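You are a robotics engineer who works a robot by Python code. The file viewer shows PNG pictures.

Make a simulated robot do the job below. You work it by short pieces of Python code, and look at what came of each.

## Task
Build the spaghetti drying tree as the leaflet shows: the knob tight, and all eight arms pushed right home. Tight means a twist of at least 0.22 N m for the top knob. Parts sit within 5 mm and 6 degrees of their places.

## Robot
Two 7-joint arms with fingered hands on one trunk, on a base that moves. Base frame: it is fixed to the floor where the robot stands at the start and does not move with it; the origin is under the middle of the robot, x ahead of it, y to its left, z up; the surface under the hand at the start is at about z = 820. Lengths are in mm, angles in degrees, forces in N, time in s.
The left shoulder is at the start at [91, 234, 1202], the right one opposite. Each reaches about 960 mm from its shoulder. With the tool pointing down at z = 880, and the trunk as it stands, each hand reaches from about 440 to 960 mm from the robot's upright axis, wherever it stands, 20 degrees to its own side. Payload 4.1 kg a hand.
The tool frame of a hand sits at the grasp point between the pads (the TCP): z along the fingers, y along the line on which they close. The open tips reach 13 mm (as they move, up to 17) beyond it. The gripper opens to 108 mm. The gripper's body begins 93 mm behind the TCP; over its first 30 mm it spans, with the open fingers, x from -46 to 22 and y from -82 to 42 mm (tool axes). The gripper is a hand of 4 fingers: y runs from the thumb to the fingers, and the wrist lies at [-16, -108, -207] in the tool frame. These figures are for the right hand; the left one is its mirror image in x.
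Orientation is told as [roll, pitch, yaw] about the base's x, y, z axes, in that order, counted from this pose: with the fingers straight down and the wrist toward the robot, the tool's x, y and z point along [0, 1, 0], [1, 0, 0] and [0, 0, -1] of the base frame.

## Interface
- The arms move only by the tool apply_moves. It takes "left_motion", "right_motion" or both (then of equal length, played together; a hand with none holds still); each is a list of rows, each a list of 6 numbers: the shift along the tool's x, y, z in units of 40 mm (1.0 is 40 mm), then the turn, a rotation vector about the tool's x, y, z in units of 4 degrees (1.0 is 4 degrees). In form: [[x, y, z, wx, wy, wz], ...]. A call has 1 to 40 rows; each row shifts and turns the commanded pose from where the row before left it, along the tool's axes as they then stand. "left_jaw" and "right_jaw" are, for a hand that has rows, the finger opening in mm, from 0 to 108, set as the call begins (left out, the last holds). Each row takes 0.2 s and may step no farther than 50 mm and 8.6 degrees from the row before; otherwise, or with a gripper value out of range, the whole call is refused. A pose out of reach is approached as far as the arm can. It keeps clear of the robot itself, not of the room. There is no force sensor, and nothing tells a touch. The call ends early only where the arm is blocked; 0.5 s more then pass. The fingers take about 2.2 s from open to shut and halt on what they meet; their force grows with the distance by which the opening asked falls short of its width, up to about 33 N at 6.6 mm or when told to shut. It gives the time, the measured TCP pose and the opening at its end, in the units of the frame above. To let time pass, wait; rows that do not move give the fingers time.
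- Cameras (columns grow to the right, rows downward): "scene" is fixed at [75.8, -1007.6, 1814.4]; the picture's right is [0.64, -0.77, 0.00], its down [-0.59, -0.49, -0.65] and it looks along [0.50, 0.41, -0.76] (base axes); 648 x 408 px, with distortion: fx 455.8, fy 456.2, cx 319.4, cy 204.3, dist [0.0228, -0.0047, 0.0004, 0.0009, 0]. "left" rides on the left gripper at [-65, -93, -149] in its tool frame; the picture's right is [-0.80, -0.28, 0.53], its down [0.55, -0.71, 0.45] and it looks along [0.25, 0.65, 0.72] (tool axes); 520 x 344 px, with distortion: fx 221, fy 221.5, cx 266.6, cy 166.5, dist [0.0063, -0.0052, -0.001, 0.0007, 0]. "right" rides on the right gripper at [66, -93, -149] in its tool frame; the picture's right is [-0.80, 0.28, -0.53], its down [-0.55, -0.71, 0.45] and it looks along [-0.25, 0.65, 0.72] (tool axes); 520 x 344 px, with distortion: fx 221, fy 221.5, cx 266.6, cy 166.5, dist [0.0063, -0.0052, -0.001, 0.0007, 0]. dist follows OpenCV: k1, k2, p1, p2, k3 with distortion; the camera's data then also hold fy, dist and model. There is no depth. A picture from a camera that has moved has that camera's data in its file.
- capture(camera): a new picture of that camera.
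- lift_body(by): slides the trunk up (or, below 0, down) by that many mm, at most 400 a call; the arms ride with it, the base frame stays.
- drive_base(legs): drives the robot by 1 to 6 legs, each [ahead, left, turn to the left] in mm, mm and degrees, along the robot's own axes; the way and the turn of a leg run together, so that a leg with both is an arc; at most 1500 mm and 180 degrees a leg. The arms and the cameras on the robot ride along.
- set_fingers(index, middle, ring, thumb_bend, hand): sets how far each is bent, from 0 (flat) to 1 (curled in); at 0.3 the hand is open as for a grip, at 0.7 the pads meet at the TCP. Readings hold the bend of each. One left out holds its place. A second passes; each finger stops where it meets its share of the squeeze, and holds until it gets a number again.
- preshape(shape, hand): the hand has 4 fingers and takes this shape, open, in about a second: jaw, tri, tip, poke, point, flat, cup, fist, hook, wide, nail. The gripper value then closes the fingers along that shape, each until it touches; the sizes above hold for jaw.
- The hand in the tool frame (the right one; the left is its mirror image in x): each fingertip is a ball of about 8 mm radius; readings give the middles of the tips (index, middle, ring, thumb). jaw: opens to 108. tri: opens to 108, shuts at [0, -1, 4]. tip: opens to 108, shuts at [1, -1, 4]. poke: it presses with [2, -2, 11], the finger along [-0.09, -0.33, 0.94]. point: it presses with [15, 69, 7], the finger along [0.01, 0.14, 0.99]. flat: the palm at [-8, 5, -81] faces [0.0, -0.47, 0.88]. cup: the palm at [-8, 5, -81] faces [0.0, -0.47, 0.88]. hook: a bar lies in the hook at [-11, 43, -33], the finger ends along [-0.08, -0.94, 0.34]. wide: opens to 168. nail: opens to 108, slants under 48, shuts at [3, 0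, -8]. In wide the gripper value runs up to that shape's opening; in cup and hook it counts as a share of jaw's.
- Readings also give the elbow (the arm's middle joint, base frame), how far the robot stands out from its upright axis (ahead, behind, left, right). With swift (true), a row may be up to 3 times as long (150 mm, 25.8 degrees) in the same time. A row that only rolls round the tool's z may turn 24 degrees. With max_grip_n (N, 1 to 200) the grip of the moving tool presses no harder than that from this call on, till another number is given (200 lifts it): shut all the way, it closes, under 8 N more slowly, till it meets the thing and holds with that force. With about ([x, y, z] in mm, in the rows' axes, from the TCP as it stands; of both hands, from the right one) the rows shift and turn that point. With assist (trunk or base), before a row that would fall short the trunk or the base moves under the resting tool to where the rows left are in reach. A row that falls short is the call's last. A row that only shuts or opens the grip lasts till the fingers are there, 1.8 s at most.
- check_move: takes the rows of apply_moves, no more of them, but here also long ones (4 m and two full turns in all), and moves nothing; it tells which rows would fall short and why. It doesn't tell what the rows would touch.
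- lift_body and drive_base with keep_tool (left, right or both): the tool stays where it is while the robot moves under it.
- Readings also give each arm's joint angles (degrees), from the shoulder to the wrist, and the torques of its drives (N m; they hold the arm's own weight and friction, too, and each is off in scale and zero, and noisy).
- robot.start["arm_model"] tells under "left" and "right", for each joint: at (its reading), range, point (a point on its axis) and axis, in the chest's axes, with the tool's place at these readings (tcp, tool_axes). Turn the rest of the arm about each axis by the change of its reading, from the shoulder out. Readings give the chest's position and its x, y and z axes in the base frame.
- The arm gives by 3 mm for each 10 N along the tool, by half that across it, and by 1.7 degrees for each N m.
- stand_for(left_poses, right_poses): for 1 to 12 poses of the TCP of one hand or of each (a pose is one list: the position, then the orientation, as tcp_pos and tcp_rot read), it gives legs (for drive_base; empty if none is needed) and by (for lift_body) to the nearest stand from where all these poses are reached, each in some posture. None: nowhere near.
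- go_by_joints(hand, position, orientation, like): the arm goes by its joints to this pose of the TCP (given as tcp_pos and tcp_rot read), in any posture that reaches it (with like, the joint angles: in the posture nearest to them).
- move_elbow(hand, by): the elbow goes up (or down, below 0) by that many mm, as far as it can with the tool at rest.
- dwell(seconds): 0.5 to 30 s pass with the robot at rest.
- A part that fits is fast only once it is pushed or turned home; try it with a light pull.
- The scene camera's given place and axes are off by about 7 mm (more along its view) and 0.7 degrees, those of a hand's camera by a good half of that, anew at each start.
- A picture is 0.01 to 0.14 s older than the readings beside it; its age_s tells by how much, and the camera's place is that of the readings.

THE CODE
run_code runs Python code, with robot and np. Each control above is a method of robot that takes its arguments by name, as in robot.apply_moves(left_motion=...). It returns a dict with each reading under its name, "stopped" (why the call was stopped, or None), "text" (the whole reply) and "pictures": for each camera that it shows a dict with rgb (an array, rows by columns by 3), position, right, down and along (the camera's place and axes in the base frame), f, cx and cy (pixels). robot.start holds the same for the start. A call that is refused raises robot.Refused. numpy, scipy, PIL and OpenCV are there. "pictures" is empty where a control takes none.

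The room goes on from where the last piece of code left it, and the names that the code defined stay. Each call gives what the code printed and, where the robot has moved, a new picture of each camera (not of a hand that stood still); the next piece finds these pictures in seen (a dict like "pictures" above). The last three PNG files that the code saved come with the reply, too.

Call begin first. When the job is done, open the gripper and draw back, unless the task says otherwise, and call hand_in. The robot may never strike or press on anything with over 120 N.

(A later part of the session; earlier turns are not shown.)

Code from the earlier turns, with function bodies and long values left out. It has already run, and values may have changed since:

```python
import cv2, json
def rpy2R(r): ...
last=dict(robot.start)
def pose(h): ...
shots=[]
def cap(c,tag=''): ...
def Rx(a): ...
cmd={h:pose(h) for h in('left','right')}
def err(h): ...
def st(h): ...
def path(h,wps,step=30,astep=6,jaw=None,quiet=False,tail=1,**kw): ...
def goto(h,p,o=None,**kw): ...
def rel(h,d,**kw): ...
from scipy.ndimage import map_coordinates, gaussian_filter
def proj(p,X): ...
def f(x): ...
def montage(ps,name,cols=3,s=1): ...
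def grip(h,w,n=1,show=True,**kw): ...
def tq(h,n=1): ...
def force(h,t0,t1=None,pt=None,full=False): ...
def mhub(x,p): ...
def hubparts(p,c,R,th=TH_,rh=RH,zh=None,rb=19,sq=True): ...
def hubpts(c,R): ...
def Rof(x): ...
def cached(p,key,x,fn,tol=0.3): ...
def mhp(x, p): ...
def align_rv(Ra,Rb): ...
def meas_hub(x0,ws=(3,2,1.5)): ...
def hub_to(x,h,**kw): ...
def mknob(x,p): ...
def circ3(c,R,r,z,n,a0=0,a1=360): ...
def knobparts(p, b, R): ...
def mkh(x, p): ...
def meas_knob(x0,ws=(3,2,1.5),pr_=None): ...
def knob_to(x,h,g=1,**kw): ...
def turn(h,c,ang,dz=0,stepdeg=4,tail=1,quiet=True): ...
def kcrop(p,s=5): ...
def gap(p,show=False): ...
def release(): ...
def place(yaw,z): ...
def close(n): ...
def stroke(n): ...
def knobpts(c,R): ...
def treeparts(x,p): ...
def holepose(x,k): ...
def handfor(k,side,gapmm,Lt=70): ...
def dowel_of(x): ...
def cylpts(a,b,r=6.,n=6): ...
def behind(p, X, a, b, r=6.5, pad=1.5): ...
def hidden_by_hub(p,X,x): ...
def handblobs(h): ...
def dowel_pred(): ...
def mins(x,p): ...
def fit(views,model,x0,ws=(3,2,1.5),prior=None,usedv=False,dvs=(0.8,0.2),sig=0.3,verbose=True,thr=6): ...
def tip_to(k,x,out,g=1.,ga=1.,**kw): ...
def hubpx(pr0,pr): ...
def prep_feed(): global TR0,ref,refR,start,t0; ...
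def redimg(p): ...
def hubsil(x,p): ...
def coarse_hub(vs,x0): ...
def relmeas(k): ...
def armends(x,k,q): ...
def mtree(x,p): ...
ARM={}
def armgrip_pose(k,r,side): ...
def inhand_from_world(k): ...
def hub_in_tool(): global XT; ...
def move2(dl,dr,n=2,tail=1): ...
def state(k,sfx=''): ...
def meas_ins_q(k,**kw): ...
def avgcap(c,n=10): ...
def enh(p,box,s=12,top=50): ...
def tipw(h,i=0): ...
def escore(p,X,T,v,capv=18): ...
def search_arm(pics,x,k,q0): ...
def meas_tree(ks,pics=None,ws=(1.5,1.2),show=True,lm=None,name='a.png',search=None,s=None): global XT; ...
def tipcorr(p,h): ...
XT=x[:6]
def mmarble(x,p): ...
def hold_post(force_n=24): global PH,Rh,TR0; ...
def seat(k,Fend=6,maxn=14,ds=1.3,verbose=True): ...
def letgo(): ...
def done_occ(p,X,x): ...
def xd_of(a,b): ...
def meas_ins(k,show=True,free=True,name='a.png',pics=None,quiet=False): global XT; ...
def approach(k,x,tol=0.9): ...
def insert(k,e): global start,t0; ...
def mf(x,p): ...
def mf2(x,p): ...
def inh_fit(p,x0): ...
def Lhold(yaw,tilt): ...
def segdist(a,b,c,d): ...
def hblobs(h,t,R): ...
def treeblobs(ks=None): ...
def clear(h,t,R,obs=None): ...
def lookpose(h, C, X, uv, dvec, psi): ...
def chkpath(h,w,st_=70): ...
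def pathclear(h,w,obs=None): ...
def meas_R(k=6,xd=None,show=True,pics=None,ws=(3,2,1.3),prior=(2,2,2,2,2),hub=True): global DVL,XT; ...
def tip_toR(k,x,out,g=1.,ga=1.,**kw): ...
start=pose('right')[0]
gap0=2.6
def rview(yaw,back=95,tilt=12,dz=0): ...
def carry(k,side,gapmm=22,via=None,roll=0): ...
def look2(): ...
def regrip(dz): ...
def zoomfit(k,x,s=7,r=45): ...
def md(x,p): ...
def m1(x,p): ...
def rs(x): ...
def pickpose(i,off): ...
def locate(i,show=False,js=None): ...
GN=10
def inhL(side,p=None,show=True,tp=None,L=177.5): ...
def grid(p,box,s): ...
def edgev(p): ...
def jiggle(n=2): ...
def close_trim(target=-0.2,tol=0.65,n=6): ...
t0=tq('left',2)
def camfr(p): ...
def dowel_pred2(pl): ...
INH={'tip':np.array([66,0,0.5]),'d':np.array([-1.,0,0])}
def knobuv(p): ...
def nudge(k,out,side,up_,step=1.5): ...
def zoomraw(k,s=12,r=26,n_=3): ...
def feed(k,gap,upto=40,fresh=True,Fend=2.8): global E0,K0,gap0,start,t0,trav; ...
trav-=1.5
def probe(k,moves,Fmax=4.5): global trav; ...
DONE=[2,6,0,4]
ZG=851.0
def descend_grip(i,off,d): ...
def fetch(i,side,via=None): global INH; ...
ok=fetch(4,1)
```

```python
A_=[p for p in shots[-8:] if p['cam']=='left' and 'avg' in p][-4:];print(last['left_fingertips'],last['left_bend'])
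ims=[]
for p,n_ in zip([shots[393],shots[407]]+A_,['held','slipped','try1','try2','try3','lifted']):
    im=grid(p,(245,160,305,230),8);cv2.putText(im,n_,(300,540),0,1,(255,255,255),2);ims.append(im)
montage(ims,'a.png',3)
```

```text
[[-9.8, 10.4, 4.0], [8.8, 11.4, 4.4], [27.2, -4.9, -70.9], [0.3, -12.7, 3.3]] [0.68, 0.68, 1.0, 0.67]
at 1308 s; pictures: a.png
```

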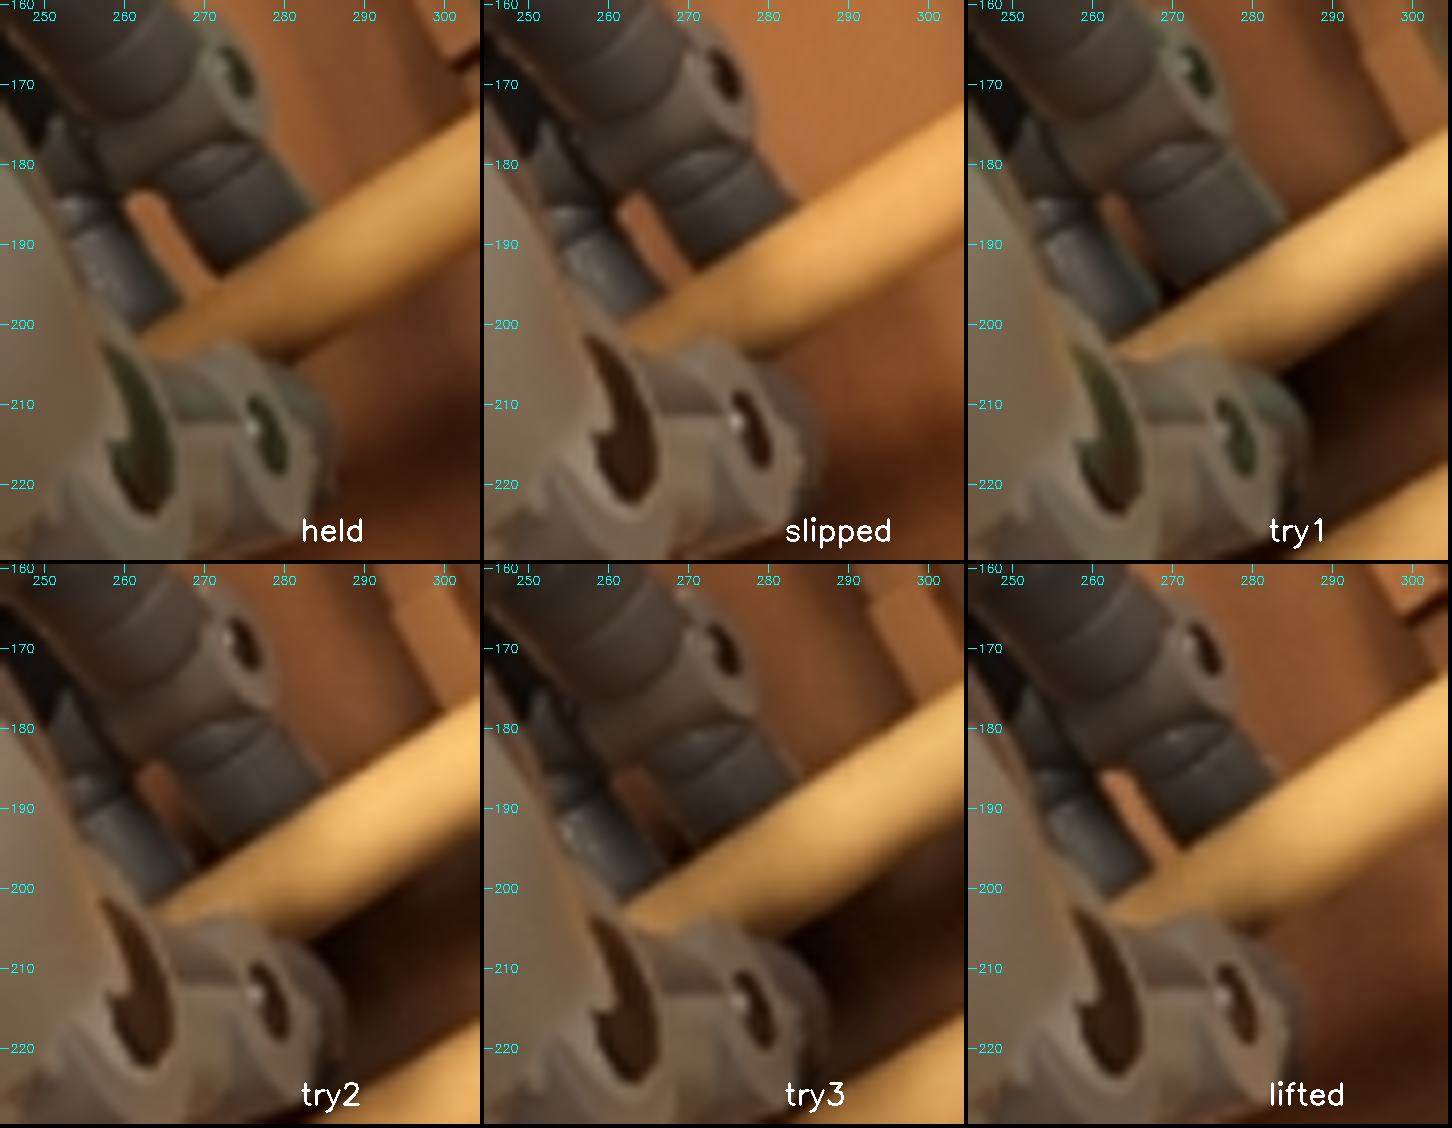

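```python
def fingshift(p):
    def g(q):
        a=np.log(q.get('avg',q['rgb']).astype(np.float32).mean(2)+8);return (gaussian_filter(a,.7)-gaussian_filter(a,2.5)).astype(np.float32)
    up_=lambda a:cv2.resize(a,None,fx=4,fy=4,interpolation=cv2.INTER_CUBIC)
    T=up_(g(REF_)[162:184,260:278]);I=up_(g(p)[157:189,255:283]);M=np.zeros_like(T);cv2.fillPoly(M,[((np.array([(260,162),(271,162),(275,168),(276,174),(274,177),(277,180),(270,184),(266,182),(260,174)])-[260,162])*4).astype(np.int32)],1)
    r=cv2.matchTemplate(I,T,cv2.TM_CCORR_NORMED,mask=M);j,i=np.unravel_index(np.nanargmax(r),r.shape);return np.array([i,j])/4-5,r[j,i]
REF_=shots[393]
def depthv(p):
    s_,q_=fingshift(p);return round(float(edgev(p)-s_@[.53,.848]),2)
ok4=[p for p in shots if p['cam']=='left' and 'avg' in p and np.linalg.norm(p['tcp'][0]-[659,-162,866])<8][-1]
for p,n_ in zip([shots[349],shots[350],shots[393],shots[406],shots[407],shots[435],ok4]+A_,['popped pick','popped','held','first','slipped','stable in jiggle','held arm4','try1','try2','try3','lifted']):
    print(n_,edgev(p),fingshift(p),depthv(p))
```

```text
popped pick 1.78 (array([-0.25,  0.75]), np.float32(0.94978625)) 1.28
popped 2.53 (array([-0.5 ,  1.25]), np.float32(0.6486832)) 1.73
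held -1.46 (array([0., 0.]), np.float32(0.99982965)) -1.46
first 1.47 (array([-0.25,  0.75]), np.float32(0.9583205)) 0.97
slipped -2.26 (array([0.25, 0.5 ]), np.float32(0.9565245)) -2.82
stable in jiggle 1.01 (array([0., 0.]), np.float32(0.96464443)) 1.01
held arm4 -0.26 (array([-0.25, -0.5 ]), np.float32(0.9629625)) 0.3
try1 0.51 (array([-0.75, -0.25]), np.float32(0.9589771)) 1.12
try2 0.75 (array([0.75, 1.25]), np.float32(0.94765896)) -0.71
try3 -0.49 (array([0.25, 2.  ]), np.float32(0.94521254)) -2.32
lifted -0.98 (array([0.  , 1.75]), np.float32(0.9706391)) -2.46
at 1308 s; pictures: none, as the robot has not moved
```

```python
def close_trim(target=-0.3,tol=0.8,n=6):
    for j in range(n):
        grip('left',0,1,show=False,max_grip_n=8);grip('left',0,2,show=False,max_grip_n=GN);p=avgcap('left',2);ev=depthv(p);z=pose('left')[0][2]
        print('  closed at z',z,'depth',ev,'shift',fingshift(p)[0],'w',last['left_grip_width'])
        if abs(ev-target)<tol and last['left_grip_width']>8.8: return True
        grip('left',15,2,show=False,max_grip_n=8);rel('left',[0,0,-np.clip(0.8*(ev-target),-2.2,2.2)],step=2,tail=1,quiet=True)
    return False
rel('left',[0,0,-20],step=5,tail=0,quiet=True);rel('left',[0,0,-4.5],step=2,tail=1,quiet=True)
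grip('left',15,2,show=False,max_grip_n=8);rel('left',np.array([0,0,1.3])-cmd['left'][1][:,1]*0.8,step=2,tail=1,quiet=True)
ok=close_trim()
if ok:
    rel('left',[0,0,25],step=5,tail=1,quiet=True);p=avgcap('left',2);print('lifted',last['left_grip_width'],depthv(p));montage([grid(p,(245,160,305,230),8)],'a.png',3)
```

```text
closed at z 852.3 depth -1.45 shift [0.75 1.5 ] w 7.2
  closed at z 852.9 depth -0.81 shift [0.25 2.  ] w 8.1
  closed at z 853.9 depth -0.05 shift [0.5 1.5] w 6.8
  closed at z 853.8 depth -0.44 shift [0.5 2. ] w 5.5
  closed at z 853.7 depth 0.12 shift [0.25 1.5 ] w 8.1
  closed at z 854.3 depth -0.17 shift [0.5 2. ] w 8.4
at 1338 s; pictures: scene, left
```

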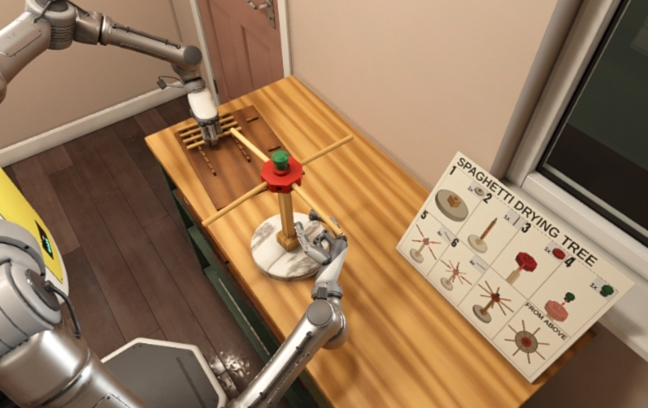

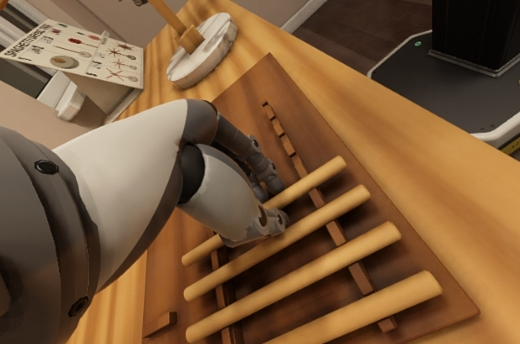

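```python
P_,R_=pickpose(4,-20);P_=P_+[2.5,.2,0];A2=[p for p in shots if p['cam']=='left' and 'avg' in p][-6:]
for p in A_+A2: print((R_.T@(p['tcp'][0]-P_)).round(1),end=' ')
print(last['left_fingertips'],last['left_grip_width'])
ims=[grid(p,(235,150,315,240),6) for p in [A_[0],ok4,A2[2],A2[3],A2[5],cap('left')]];montage(ims,'a.png',3)
```

```text
[ 0.2 -0.4 -1.6] [-0.1 -0.9 -0.6] [ 0.2 -1.6  0.7] [  0.4  -0.5 -23.8] [ 0.2 -1.2 -1.3] [ 1.1 -2.2 -1.9] [ 0.9 -1.2 -2.9] [ 0.6 -1.2 -2.8] [ 0.6 -1.2 -2.7] [ 0.8 -1.1 -3.3] [[-9.9, 14.9, 4.4], [8.7, 14.9, 3.6], [26.9, -7.6, -60.6], [-0.7, -15.9, 3.0]] 14.7
at 1338 s; pictures: a.png
```

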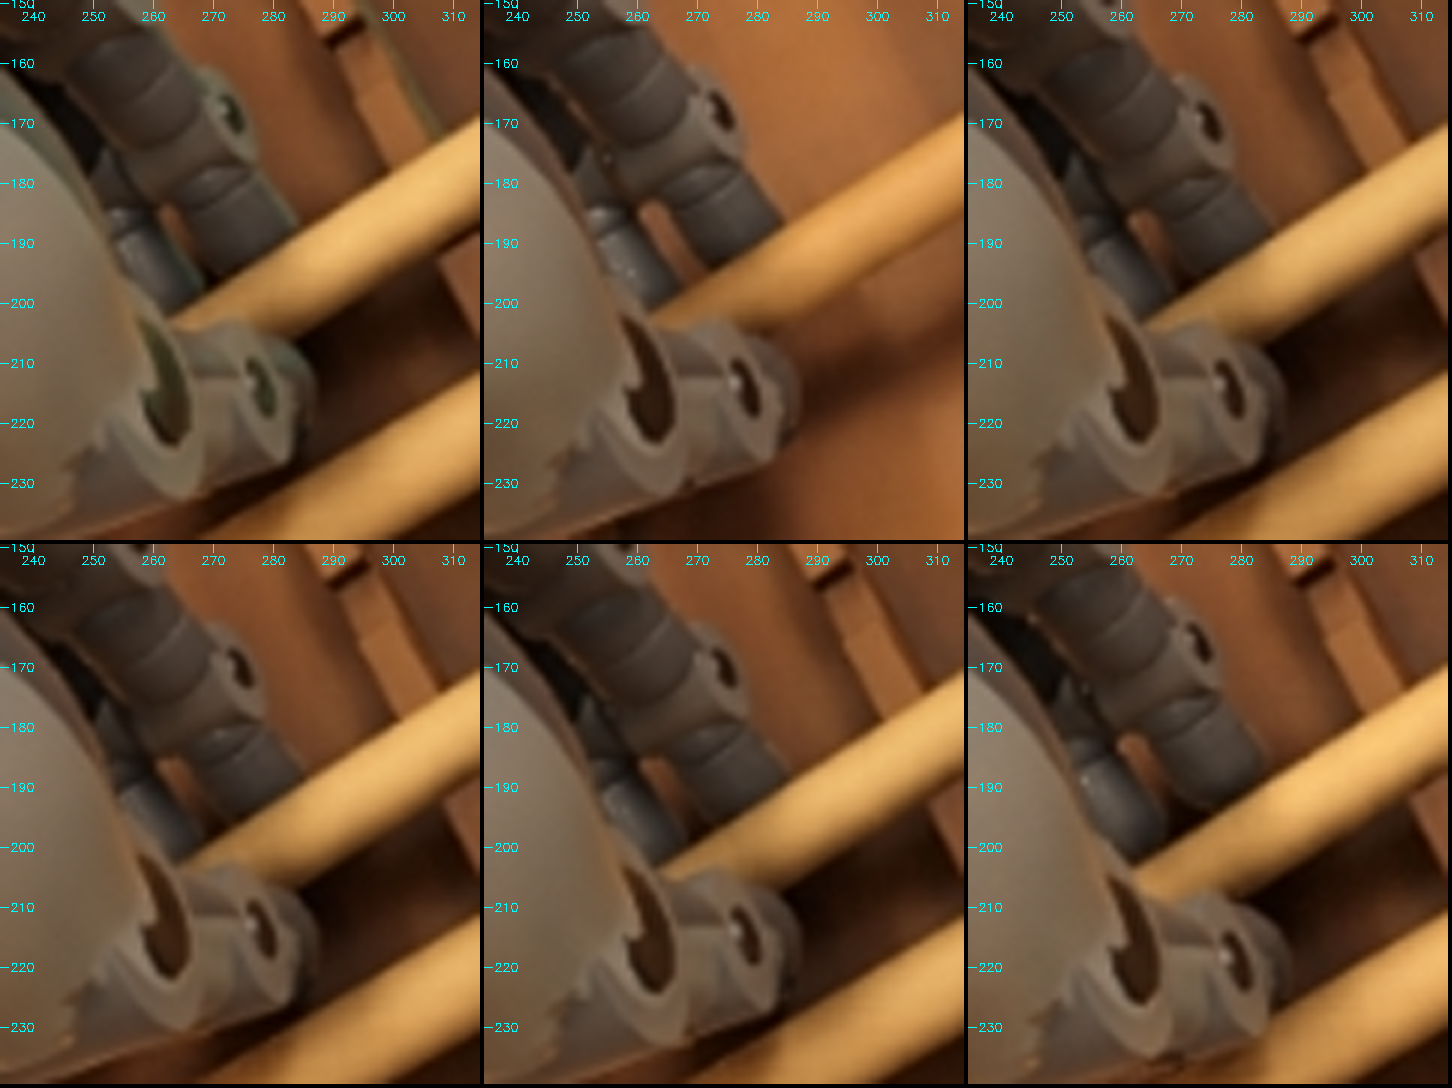

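```python
rel('left',np.array([0,0,-1.5])+cmd['left'][1][:,1]*0.6,step=2,tail=1,quiet=True)
def rep(tag):
    p=avgcap('left',2);tp=np.array(last['left_fingertips']);print(tag,'z',pose('left')[0][2],'edge',edgev(p),'depth',depthv(p),'shift',fingshift(p)[0],'w',last['left_grip_width'],'tips',((tp[0,1]+tp[1,1])/2-tp[3,1]-16).round(1),last['left_bend']);return p
for f_ in(5,5,7,7,10,10):
    grip('left',0,3,show=False,max_grip_n=f_);rep(f_)
```

```text
5 z 851.6 edge 0.25 depth -0.04 shift [-0.25  0.5 ] w 8.1 tips 8.0 [0.67, 0.67, 1.0, 0.67]
5 z 851.6 edge 0.25 depth -0.04 shift [-0.25  0.5 ] w 8.1 tips 8.0 [0.67, 0.67, 1.0, 0.67]
7 z 851.6 edge 0.29 depth 0.16 shift [0.25 0.  ] w 9.3 tips 8.0 [0.68, 0.68, 1.0, 0.67]
7 z 851.6 edge 0.29 depth 0.16 shift [0.25 0.  ] w 9.3 tips 8.0 [0.68, 0.68, 1.0, 0.67]
10 z 851.7 edge -0.0 depth -0.5 shift [-0.25  0.75] w 7.3 tips 7.8 [0.67, 0.68, 1.0, 0.68]
10 z 851.7 edge 0.23 depth -0.27 shift [-0.25  0.75] w 6.5 tips 8.3 [0.67, 0.68, 1.0, 0.68]
at 1345 s; pictures: scene, left
```

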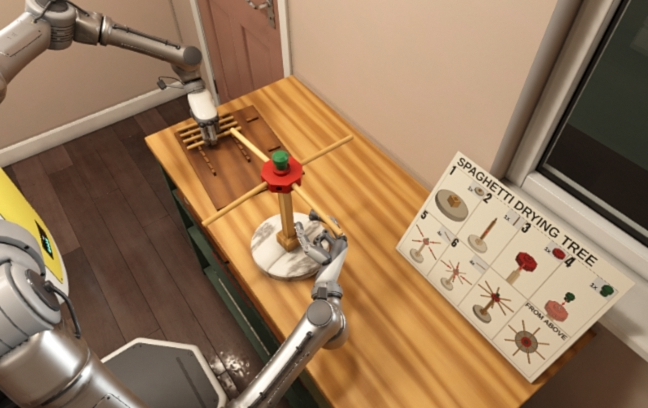

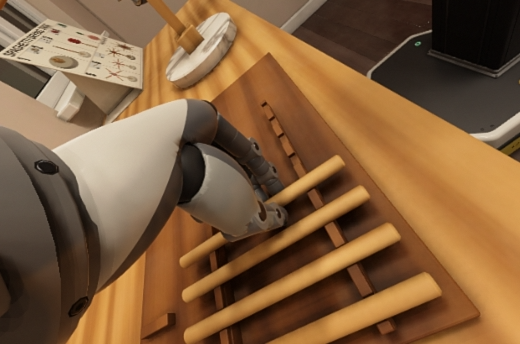

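```python
GN=8
grip('left',0,1,show=False,max_grip_n=GN)
rel('left',[0,0,18],step=4,tail=1,quiet=True);p=rep('lifted');d0=depthv(p);p=jiggle(1);d1=depthv(p);print(d0,d1)
def close_trim(target=-0.3,tol=0.8,n=6):
    for j in range(n):
        grip('left',0,3,show=False,max_grip_n=5);grip('left',0,2,show=False,max_grip_n=GN);p=avgcap('left',2);ev=depthv(p);z=pose('left')[0][2]
        print('  closed at z',z,'depth',ev,'shift',fingshift(p)[0],'w',last['left_grip_width'])
        if abs(ev-target)<tol: return True
        grip('left',15,2,show=False,max_grip_n=8);rel('left',[0,0,-np.clip(0.9*(ev-target),-2.2,2.2)],step=2,tail=1,quiet=True)
    return False
if abs(d1-d0)<0.5 and -1.4<d1<0.7:
    rel('left',[0,0,10],tail=0,quiet=True)
    if carry(3,1,via=[([580,-330,1205],[0,0,-30])]):
        x,e,ang=meas_ins(3);zoomfit(3,x,s=9,r=35);print(depthv(shots[-2]))
```

```text
lifted z 868.6 edge 0.28 depth -0.2 shift [0.5  0.25] w 7.8 tips 7.4 [0.67, 0.67, 1.0, 0.67]
t 1355.6 edge 0.48 w 8.9
-0.2 0.0
every row is in reach clear [214, 133, 82, 81, 66, 52] from right 168
left pos [458.0, -411.0, 1106.7] rot [-0.2, 0.1, 33.9] err [-1.7 -1.2  2.8] [-0.2 -0.  -0.1] w 6.6 q [ 125   26 -106  130   94  -82  168] t 1369.4
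w 6.6 [[-9.6, 10.5, 3.9], [9.4, 11.2, 4.5], [26.6, -5.3, -70.4], [0.1, -12.0, 3.0]]
hub [ 534.6 -518.5 1114.2   -0.1    0.1  -11.2] | tip (out,side,up) [21.5  5.4  1.1] ang [-0.2 -0.9] | in hand [-68.2  -1.8   3.8] [1.   0.   0.01] [(54, 0.13), (96, 0.18)] [(39, 0.13), (14, 0.22)] edge 0.76 w 6.6
-0.27
at 1369 s; pictures: scene, left, a.png, b.png
```

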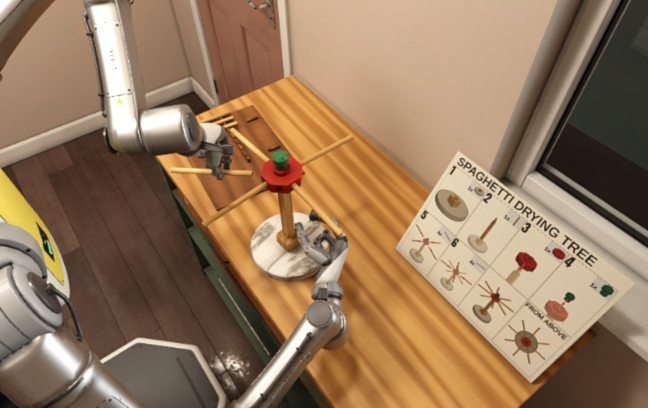

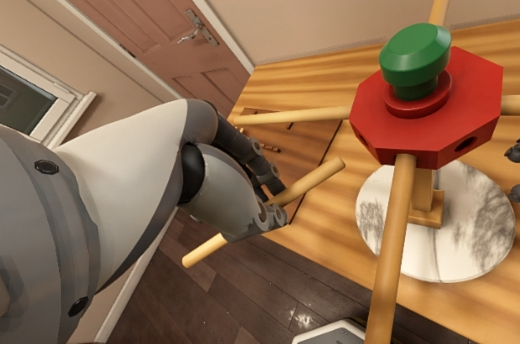

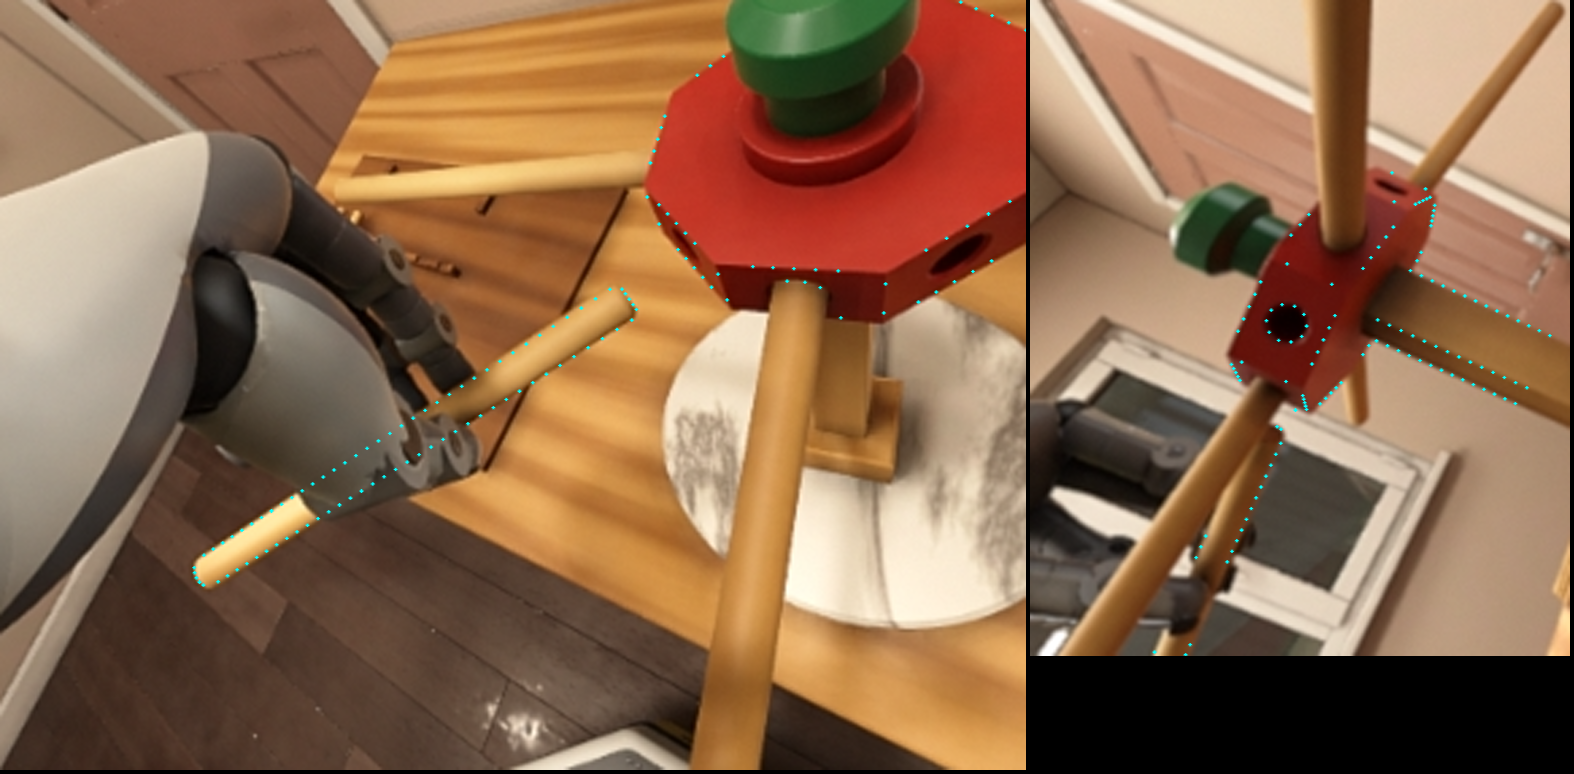

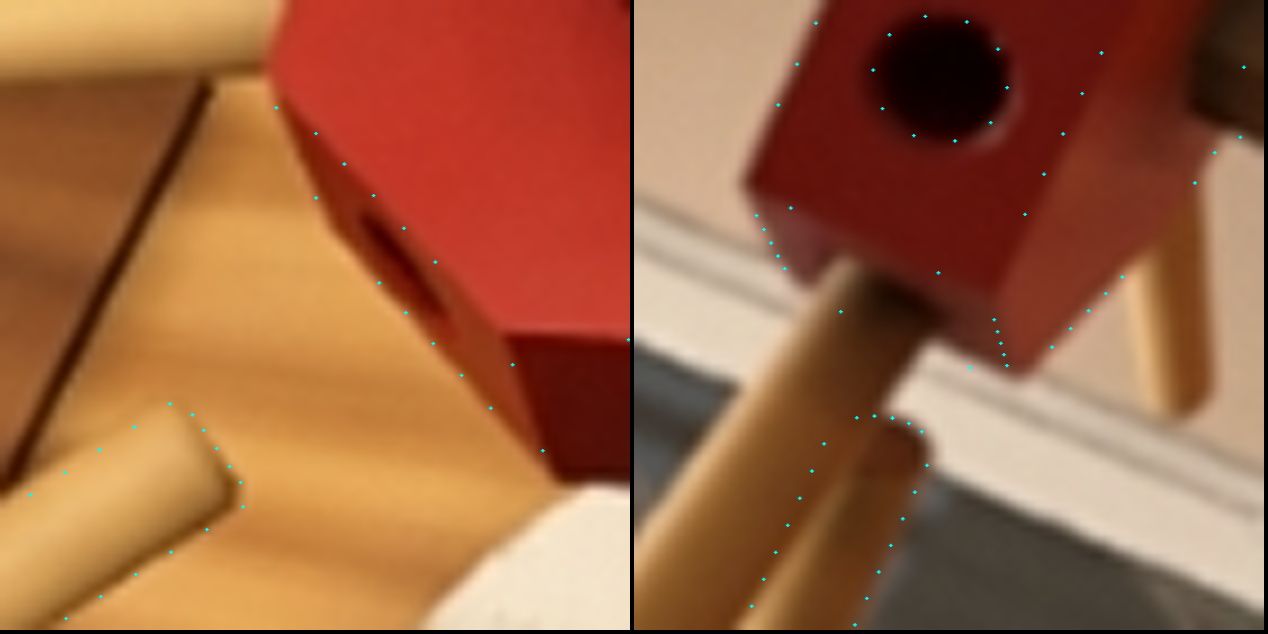

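```python
h,n,up=holepose(XT,3);print(chkpath('left',[(cmd['left'][0]-n*55,None)],10))
x,e,ang=approach(3,x,tol=0.7);zoomfit(3,x,s=9,r=35);st('left')
```

```text
(True, 'every row is in reach')
hub [ 533.8 -518.2 1113.8   -0.3    0.2  -11.1] | tip (out,side,up) [ 8.7 -2.   0.3] ang [ 0.4 -0.2] | in hand [-67.1  -1.1   4. ] [ 1.   -0.    0.01] [(50, 0.12), (97, 0.19)] [(40, 0.13), (22, 0.57)] edge 0.76 w 7.2
hub [ 533.6 -519.2 1113.7   -0.4    0.4  -11. ] | tip (out,side,up) [ 3.7 -0.2  0.1] ang [-0.1  0.1] | in hand [-68.   -1.1   5.2] [ 1.   -0.    0.01] [(46, 0.16), (96, 0.18)] [(44, 0.14), (21, 0.43)] edge 0.76 w 7.1
left pos [471.1, -424.2, 1107.8] rot [0.9, 0.1, 33.9] err [-1.7 -2.3  4.1] [-0.1  0.   0. ] w 7.1 q [ 124   25 -106  126   95  -82  165] t 1372.6
at 1373 s; pictures: scene, left, a.png, b.png
```

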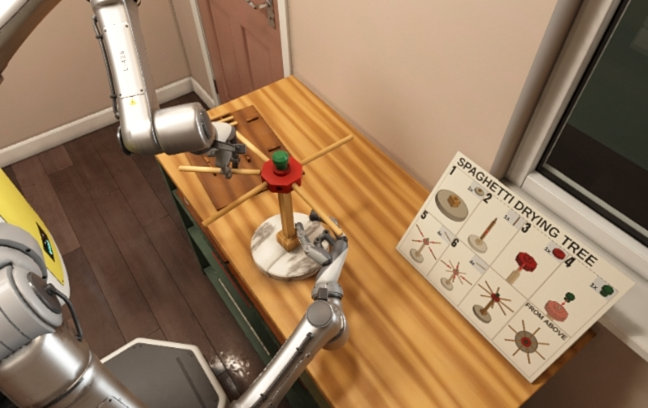

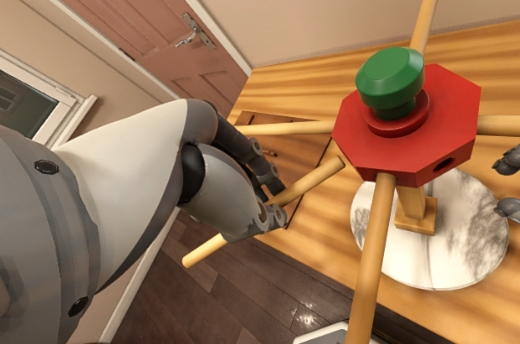

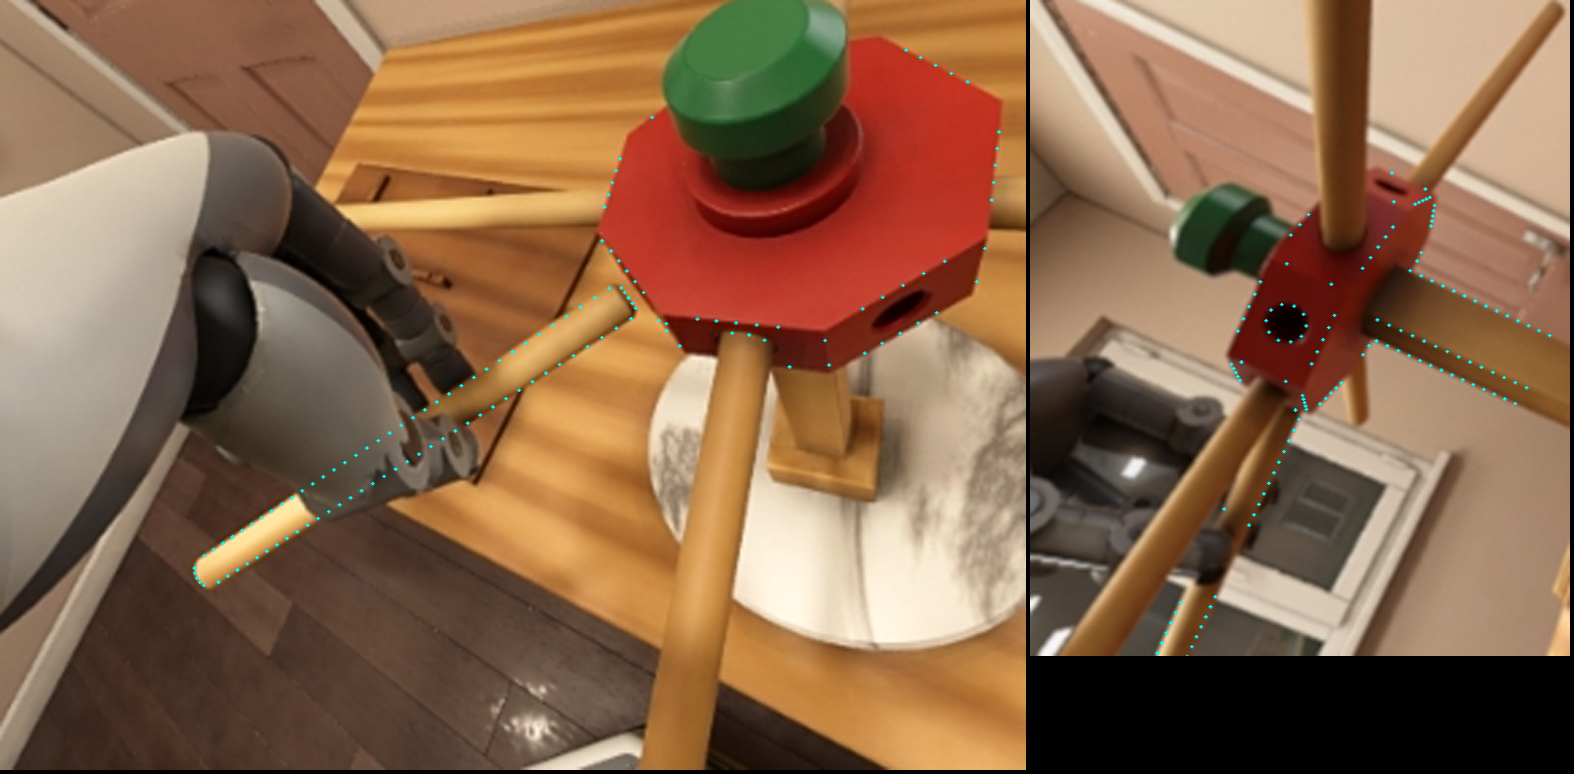

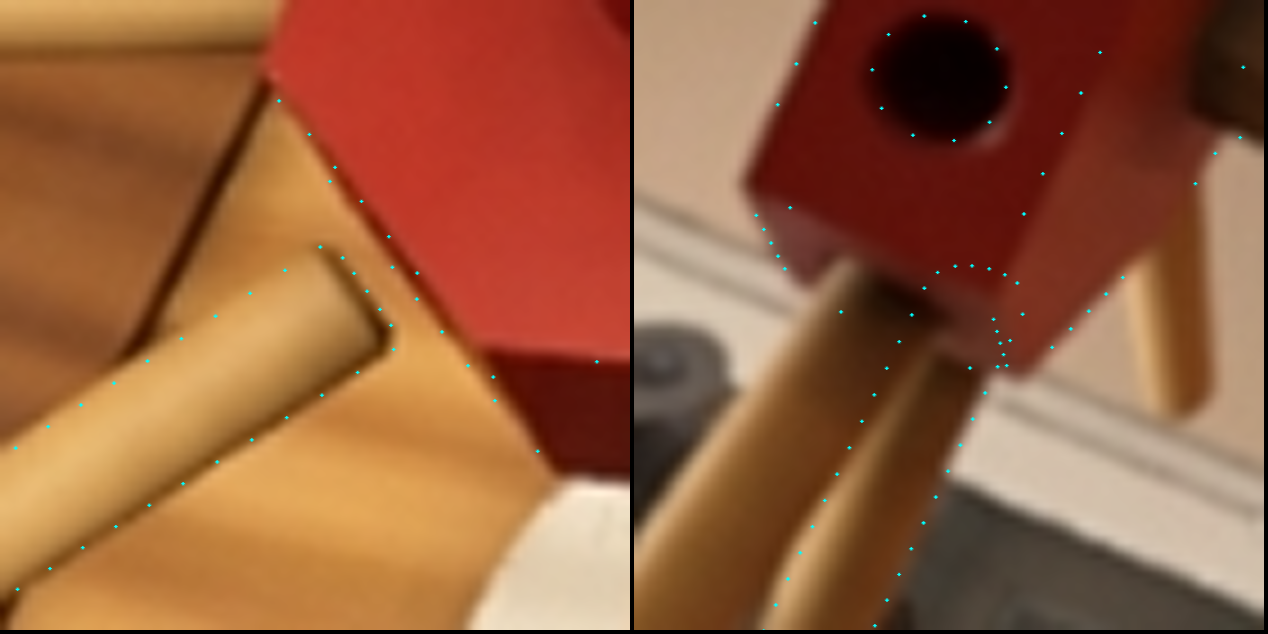

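```python
def feed(k,gap,upto=40,fresh=True,Fend=2.8):
    global t0,start,gap0,K0,E0,trav,lifted
    h,n,up=holepose(XT,k);B=np.array([n,np.cross(up,n),up]);out=[]
    if fresh: t0=tq('left',4);start=pose('left')[0];gap0=gap;K0=knobuv(cap('right'));E0=edgev(cap('left'));trav=0;lifted=0
    p=cap('right');kc=XT[:3]+[0,0,30];kv=proj(p,kc-n*1.13)[0]-proj(p,kc)[0]
    dep=trav-gap0;F=B@force('left',t0);why='steps';lean=0
    for i in range(36):
        dn=dep-lean;ds=1.5 if dn<5 else 3 if (dn<17 and F[0]>-1.2) else 2 if (dn<21 and F[0]>-1.2) else 1.1
        lat=-0.15*np.clip(F[1],-5,5)*B[1]*(abs(F[1])>2)-0.2*np.clip(F[2],-5,5)*B[2]*(abs(F[2])>2.3)
        du=np.clip(0.33*lean-lifted,0,0.7)*(dn>4);lifted+=du
        rel('left',-n*ds+lat*(dn>5)+up*du,step=1.6 if ds<=2 else 1.8,tail=1,quiet=True);trav+=ds;dep=trav-gap0
        T=[last['left_joint torques']];ev=edgev(cap('left'));T.append(last['left_joint torques']);kn=knobuv(cap('right'))-K0;T.append(last['left_joint torques']);del shots[-2:]
        F=B@force('left',t0,np.mean(T,0));lean=float(np.clip(kn@kv/(kv@kv),-2,9))
        out.append('%.1f net %.1f F %.1f %.1f %.1f w %.1f edge %.1f knob %.1f %.1f'%(dep,dep-lean,*F,last['left_grip_width'],ev,*kn))
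        if F[0]<-Fend: why='force';break
        if np.abs(F[1:]).max()>6: why='side force';break
        if dep>upto: why='upto';break
        if last['left_grip_width']<3 or (dep<14 and abs(ev-E0)>1.2): why='grip';break
        if dep<7 and lean>2.4: why='hub pushed';break
    print('\n'.join(out),why);return dep-lean,why
nudge(3,0,0,-0.3)
dep,why=feed(3,3.7);pl,pr=look2()
```

```text
-2.2 net -2.3 F 0.7 1.2 1.7 w 7.6 edge 0.8 knob 0.0 -0.1
-0.7 net -0.7 F 0.1 0.4 0.8 w 6.4 edge 0.5 knob 0.0 0.0
0.8 net 0.8 F 0.5 0.7 0.8 w 7.3 edge 0.7 knob 0.0 -0.1
2.3 net 1.8 F -0.6 0.2 -0.5 w 7.7 edge 0.5 knob 0.3 -0.5
3.8 net 3.4 F 0.0 0.4 -0.2 w 8.2 edge 0.5 knob 0.1 -0.4
5.3 net 5.0 F 0.2 0.1 0.6 w 8.4 edge 0.5 knob 0.2 -0.2
8.3 net 7.8 F -0.2 0.1 -0.0 w 9.1 edge 0.5 knob 0.3 -0.5
11.3 net 11.1 F 0.8 1.4 1.8 w 8.1 edge 0.7 knob 0.1 -0.2
14.3 net 13.9 F -0.2 -0.1 0.3 w 7.6 edge 0.5 knob 0.3 -0.4
17.3 net 16.9 F 0.6 1.0 1.7 w 8.1 edge 0.5 knob 0.3 -0.3
20.3 net 19.7 F 0.5 0.0 0.9 w 8.6 edge 0.5 knob 0.4 -0.6
22.3 net 21.7 F 0.4 0.6 1.0 w 8.6 edge 0.5 knob 0.4 -0.5
23.4 net 23.0 F -0.3 0.2 1.1 w 8.1 edge 0.5 knob 0.4 -0.3
24.5 net 24.2 F 0.2 0.6 1.2 w 8.0 edge 0.5 knob 0.3 -0.3
25.6 net 24.7 F 0.3 0.4 0.9 w 8.2 edge 0.5 knob 0.6 -0.7
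26.7 net 24.3 F -0.3 0.4 0.6 w 8.2 edge 0.5 knob 1.2 -2.3
27.8 net 24.9 F -0.2 0.6 1.6 w 7.7 edge 0.5 knob 1.6 -2.7
28.9 net 24.6 F -0.7 0.2 0.1 w 9.3 edge 0.5 knob 2.1 -4.2
30.0 net 25.1 F -0.7 0.3 1.1 w 8.6 edge 0.5 knob 2.2 -4.8
31.1 net 24.9 F -0.2 0.6 1.7 w 8.2 edge 0.5 knob 2.8 -6.2
32.2 net 25.4 F -0.5 0.3 1.2 w 8.1 edge 0.5 knob 2.9 -6.7
33.3 net 25.1 F -1.8 0.8 1.2 w 8.1 edge 0.5 knob 3.7 -8.0
34.4 net 25.8 F -3.3 0.1 0.6 w 8.4 edge 0.7 knob 4.0 -8.4 force
at 1396 s; pictures: scene, left, a.png
```

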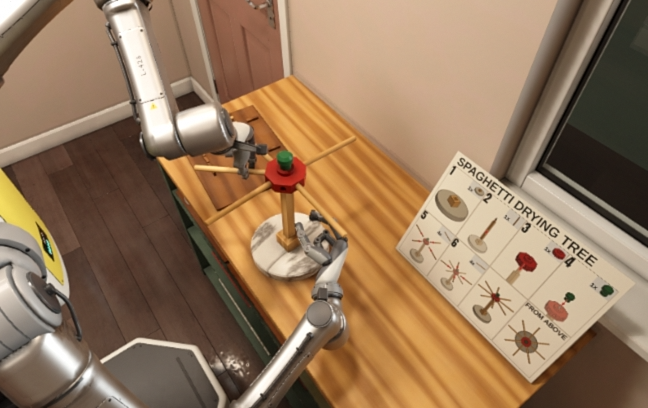

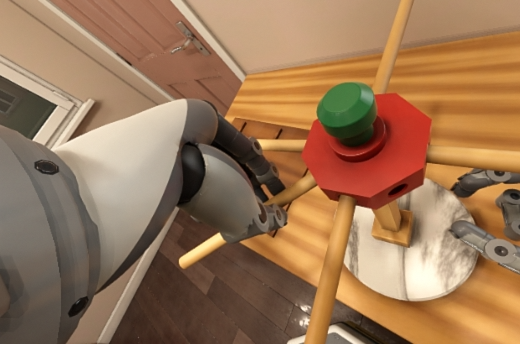

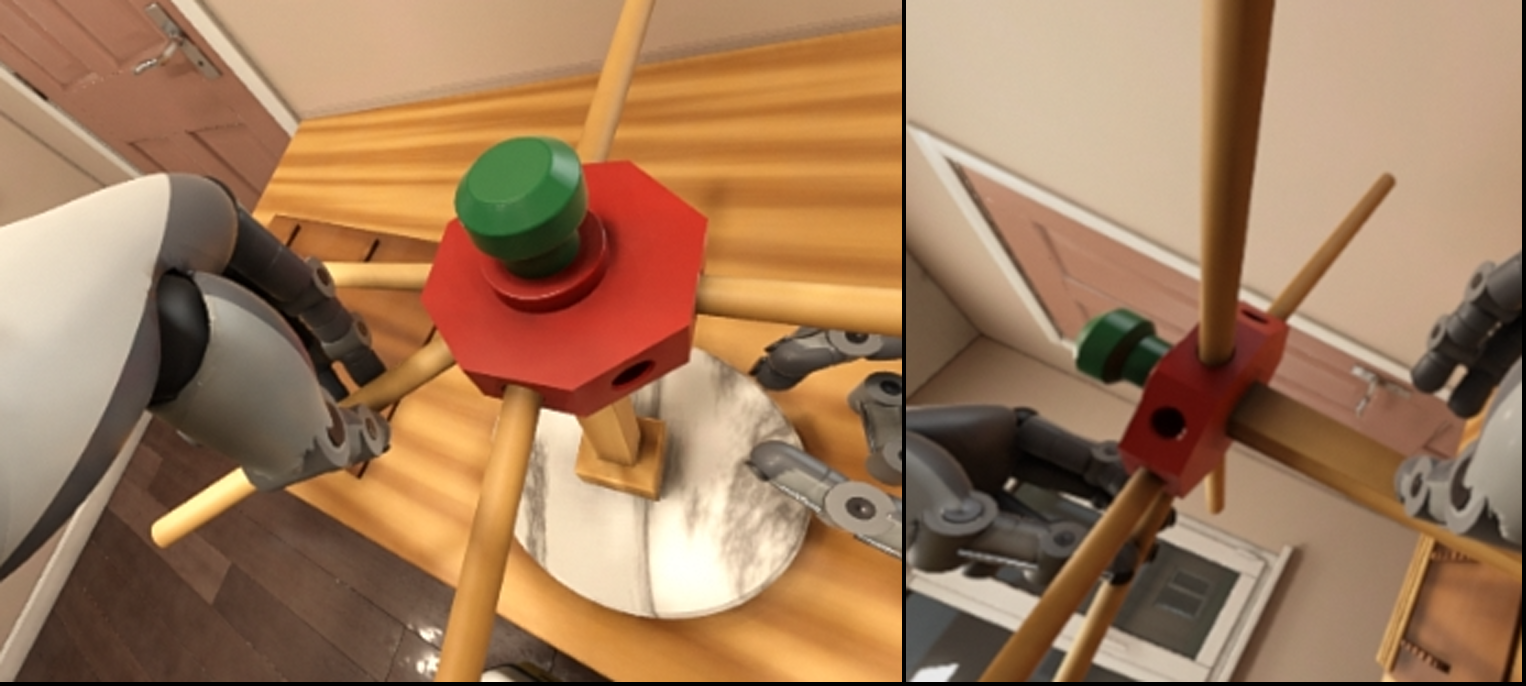

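```python
nudge(3,0.8,0,0)
grip('left',24,1,show=False);grip('left',24,1,show=False);rel('left',[0,0,105],step=10,tail=1,quiet=True)
DONE=[2,6,0,4,3];ARM[3]=np.array([23.5,0,-1.5])
pr=cap('right');print('knob',knobuv(pr)-K0)
ok=fetch(5,-1,via=[([580,-330,1210],[0,0,-30])]);print(ok)
if ok: p=rep('lifted')
```

```text
knob [0.02 0.21]
every row is in reach [63, 89, 109, 242]
left pos [707.0, -58.5, 882.8] rot [0.0, -0.3, -110.6] err [-1.2 -4.1  0.8] [-0.3  0.1 -0.2] w 26.2 q [ 65  63 -84  68 136 -65 -97] t 1410.6
dowel 5 offset [ 3.6  1.2  1.1 -0. ] [(105, 0.21)]
down: off in tool [ 1.3  4.4 -0.3] sh 3.1 F [-0.   0.4  1.4]
  trim [ 1.2  0.7 -0.5]
  closed at z 852.7 depth 0.01 shift [-0.5  -0.25] w 10.7
lifted 10.9 -0.26
True
lifted z 875.4 edge -0.26 depth 0.56 shift [-0.75 -0.5 ] w 10.9 tips 7.7 [0.67, 0.67, 1.0, 0.66]
at 1418 s; pictures: scene, left, b.png
```

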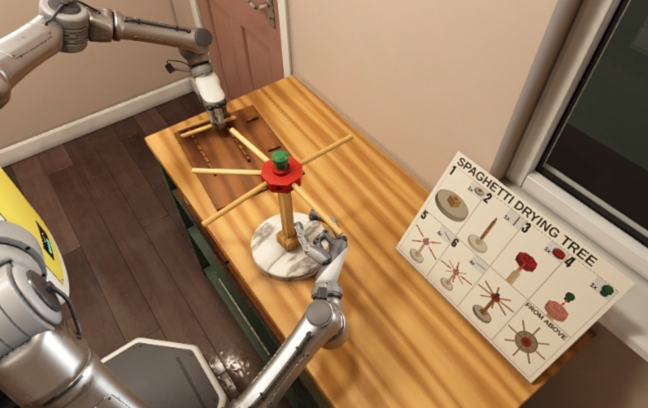

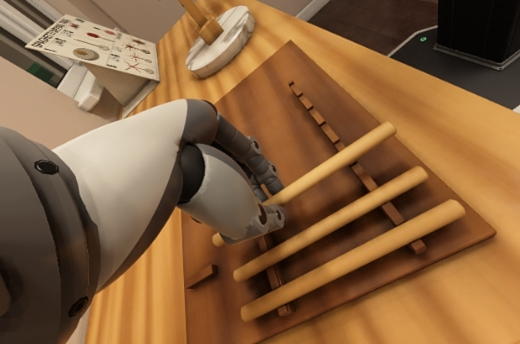

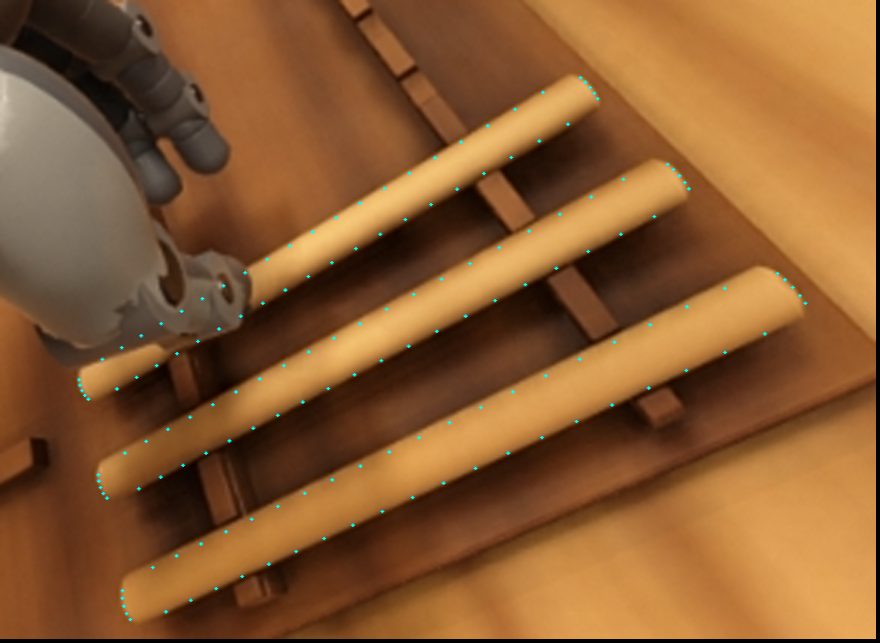

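```python
if carry(7,-1,via=[([640,-400,1210],[0,0,-25])]):
    x,e,ang=meas_ins(7);zoomfit(7,x,s=9,r=35);print(depthv(shots[-2]))
```

```text
every row is in reach clear [248, 137, 104, 60, 66, 51] from right 68
left pos [606.0, -630.4, 1107.6] rot [-0.2, 0.3, 33.9] err [-2.  -0.7  5. ] [-0.3  0.1 -0.1] w 10.7 q [109  -2 -95  60  85 -95 129] t 1432.1
w 10.7 [[-9.4, 12.7, 4.6], [9.1, 12.9, 4.3], [26.9, -4.8, -71.0], [-1.4, -11.4, 1.6]]
hub [ 534.2 -519.6 1114.3   -0.4   -0.1  -11. ] | tip (out,side,up) [23.7 -4.1  1.3] ang [ 0.9 -1.8] | in hand [66.  -1.7  3.5] [-1.    0.02  0.03] [(67, 0.15), (93, 0.17)] [(44, 0.4), (44, 0.09)] edge -0.27 w 10.7
0.34
at 1432 s; pictures: scene, left, a.png, b.png
```

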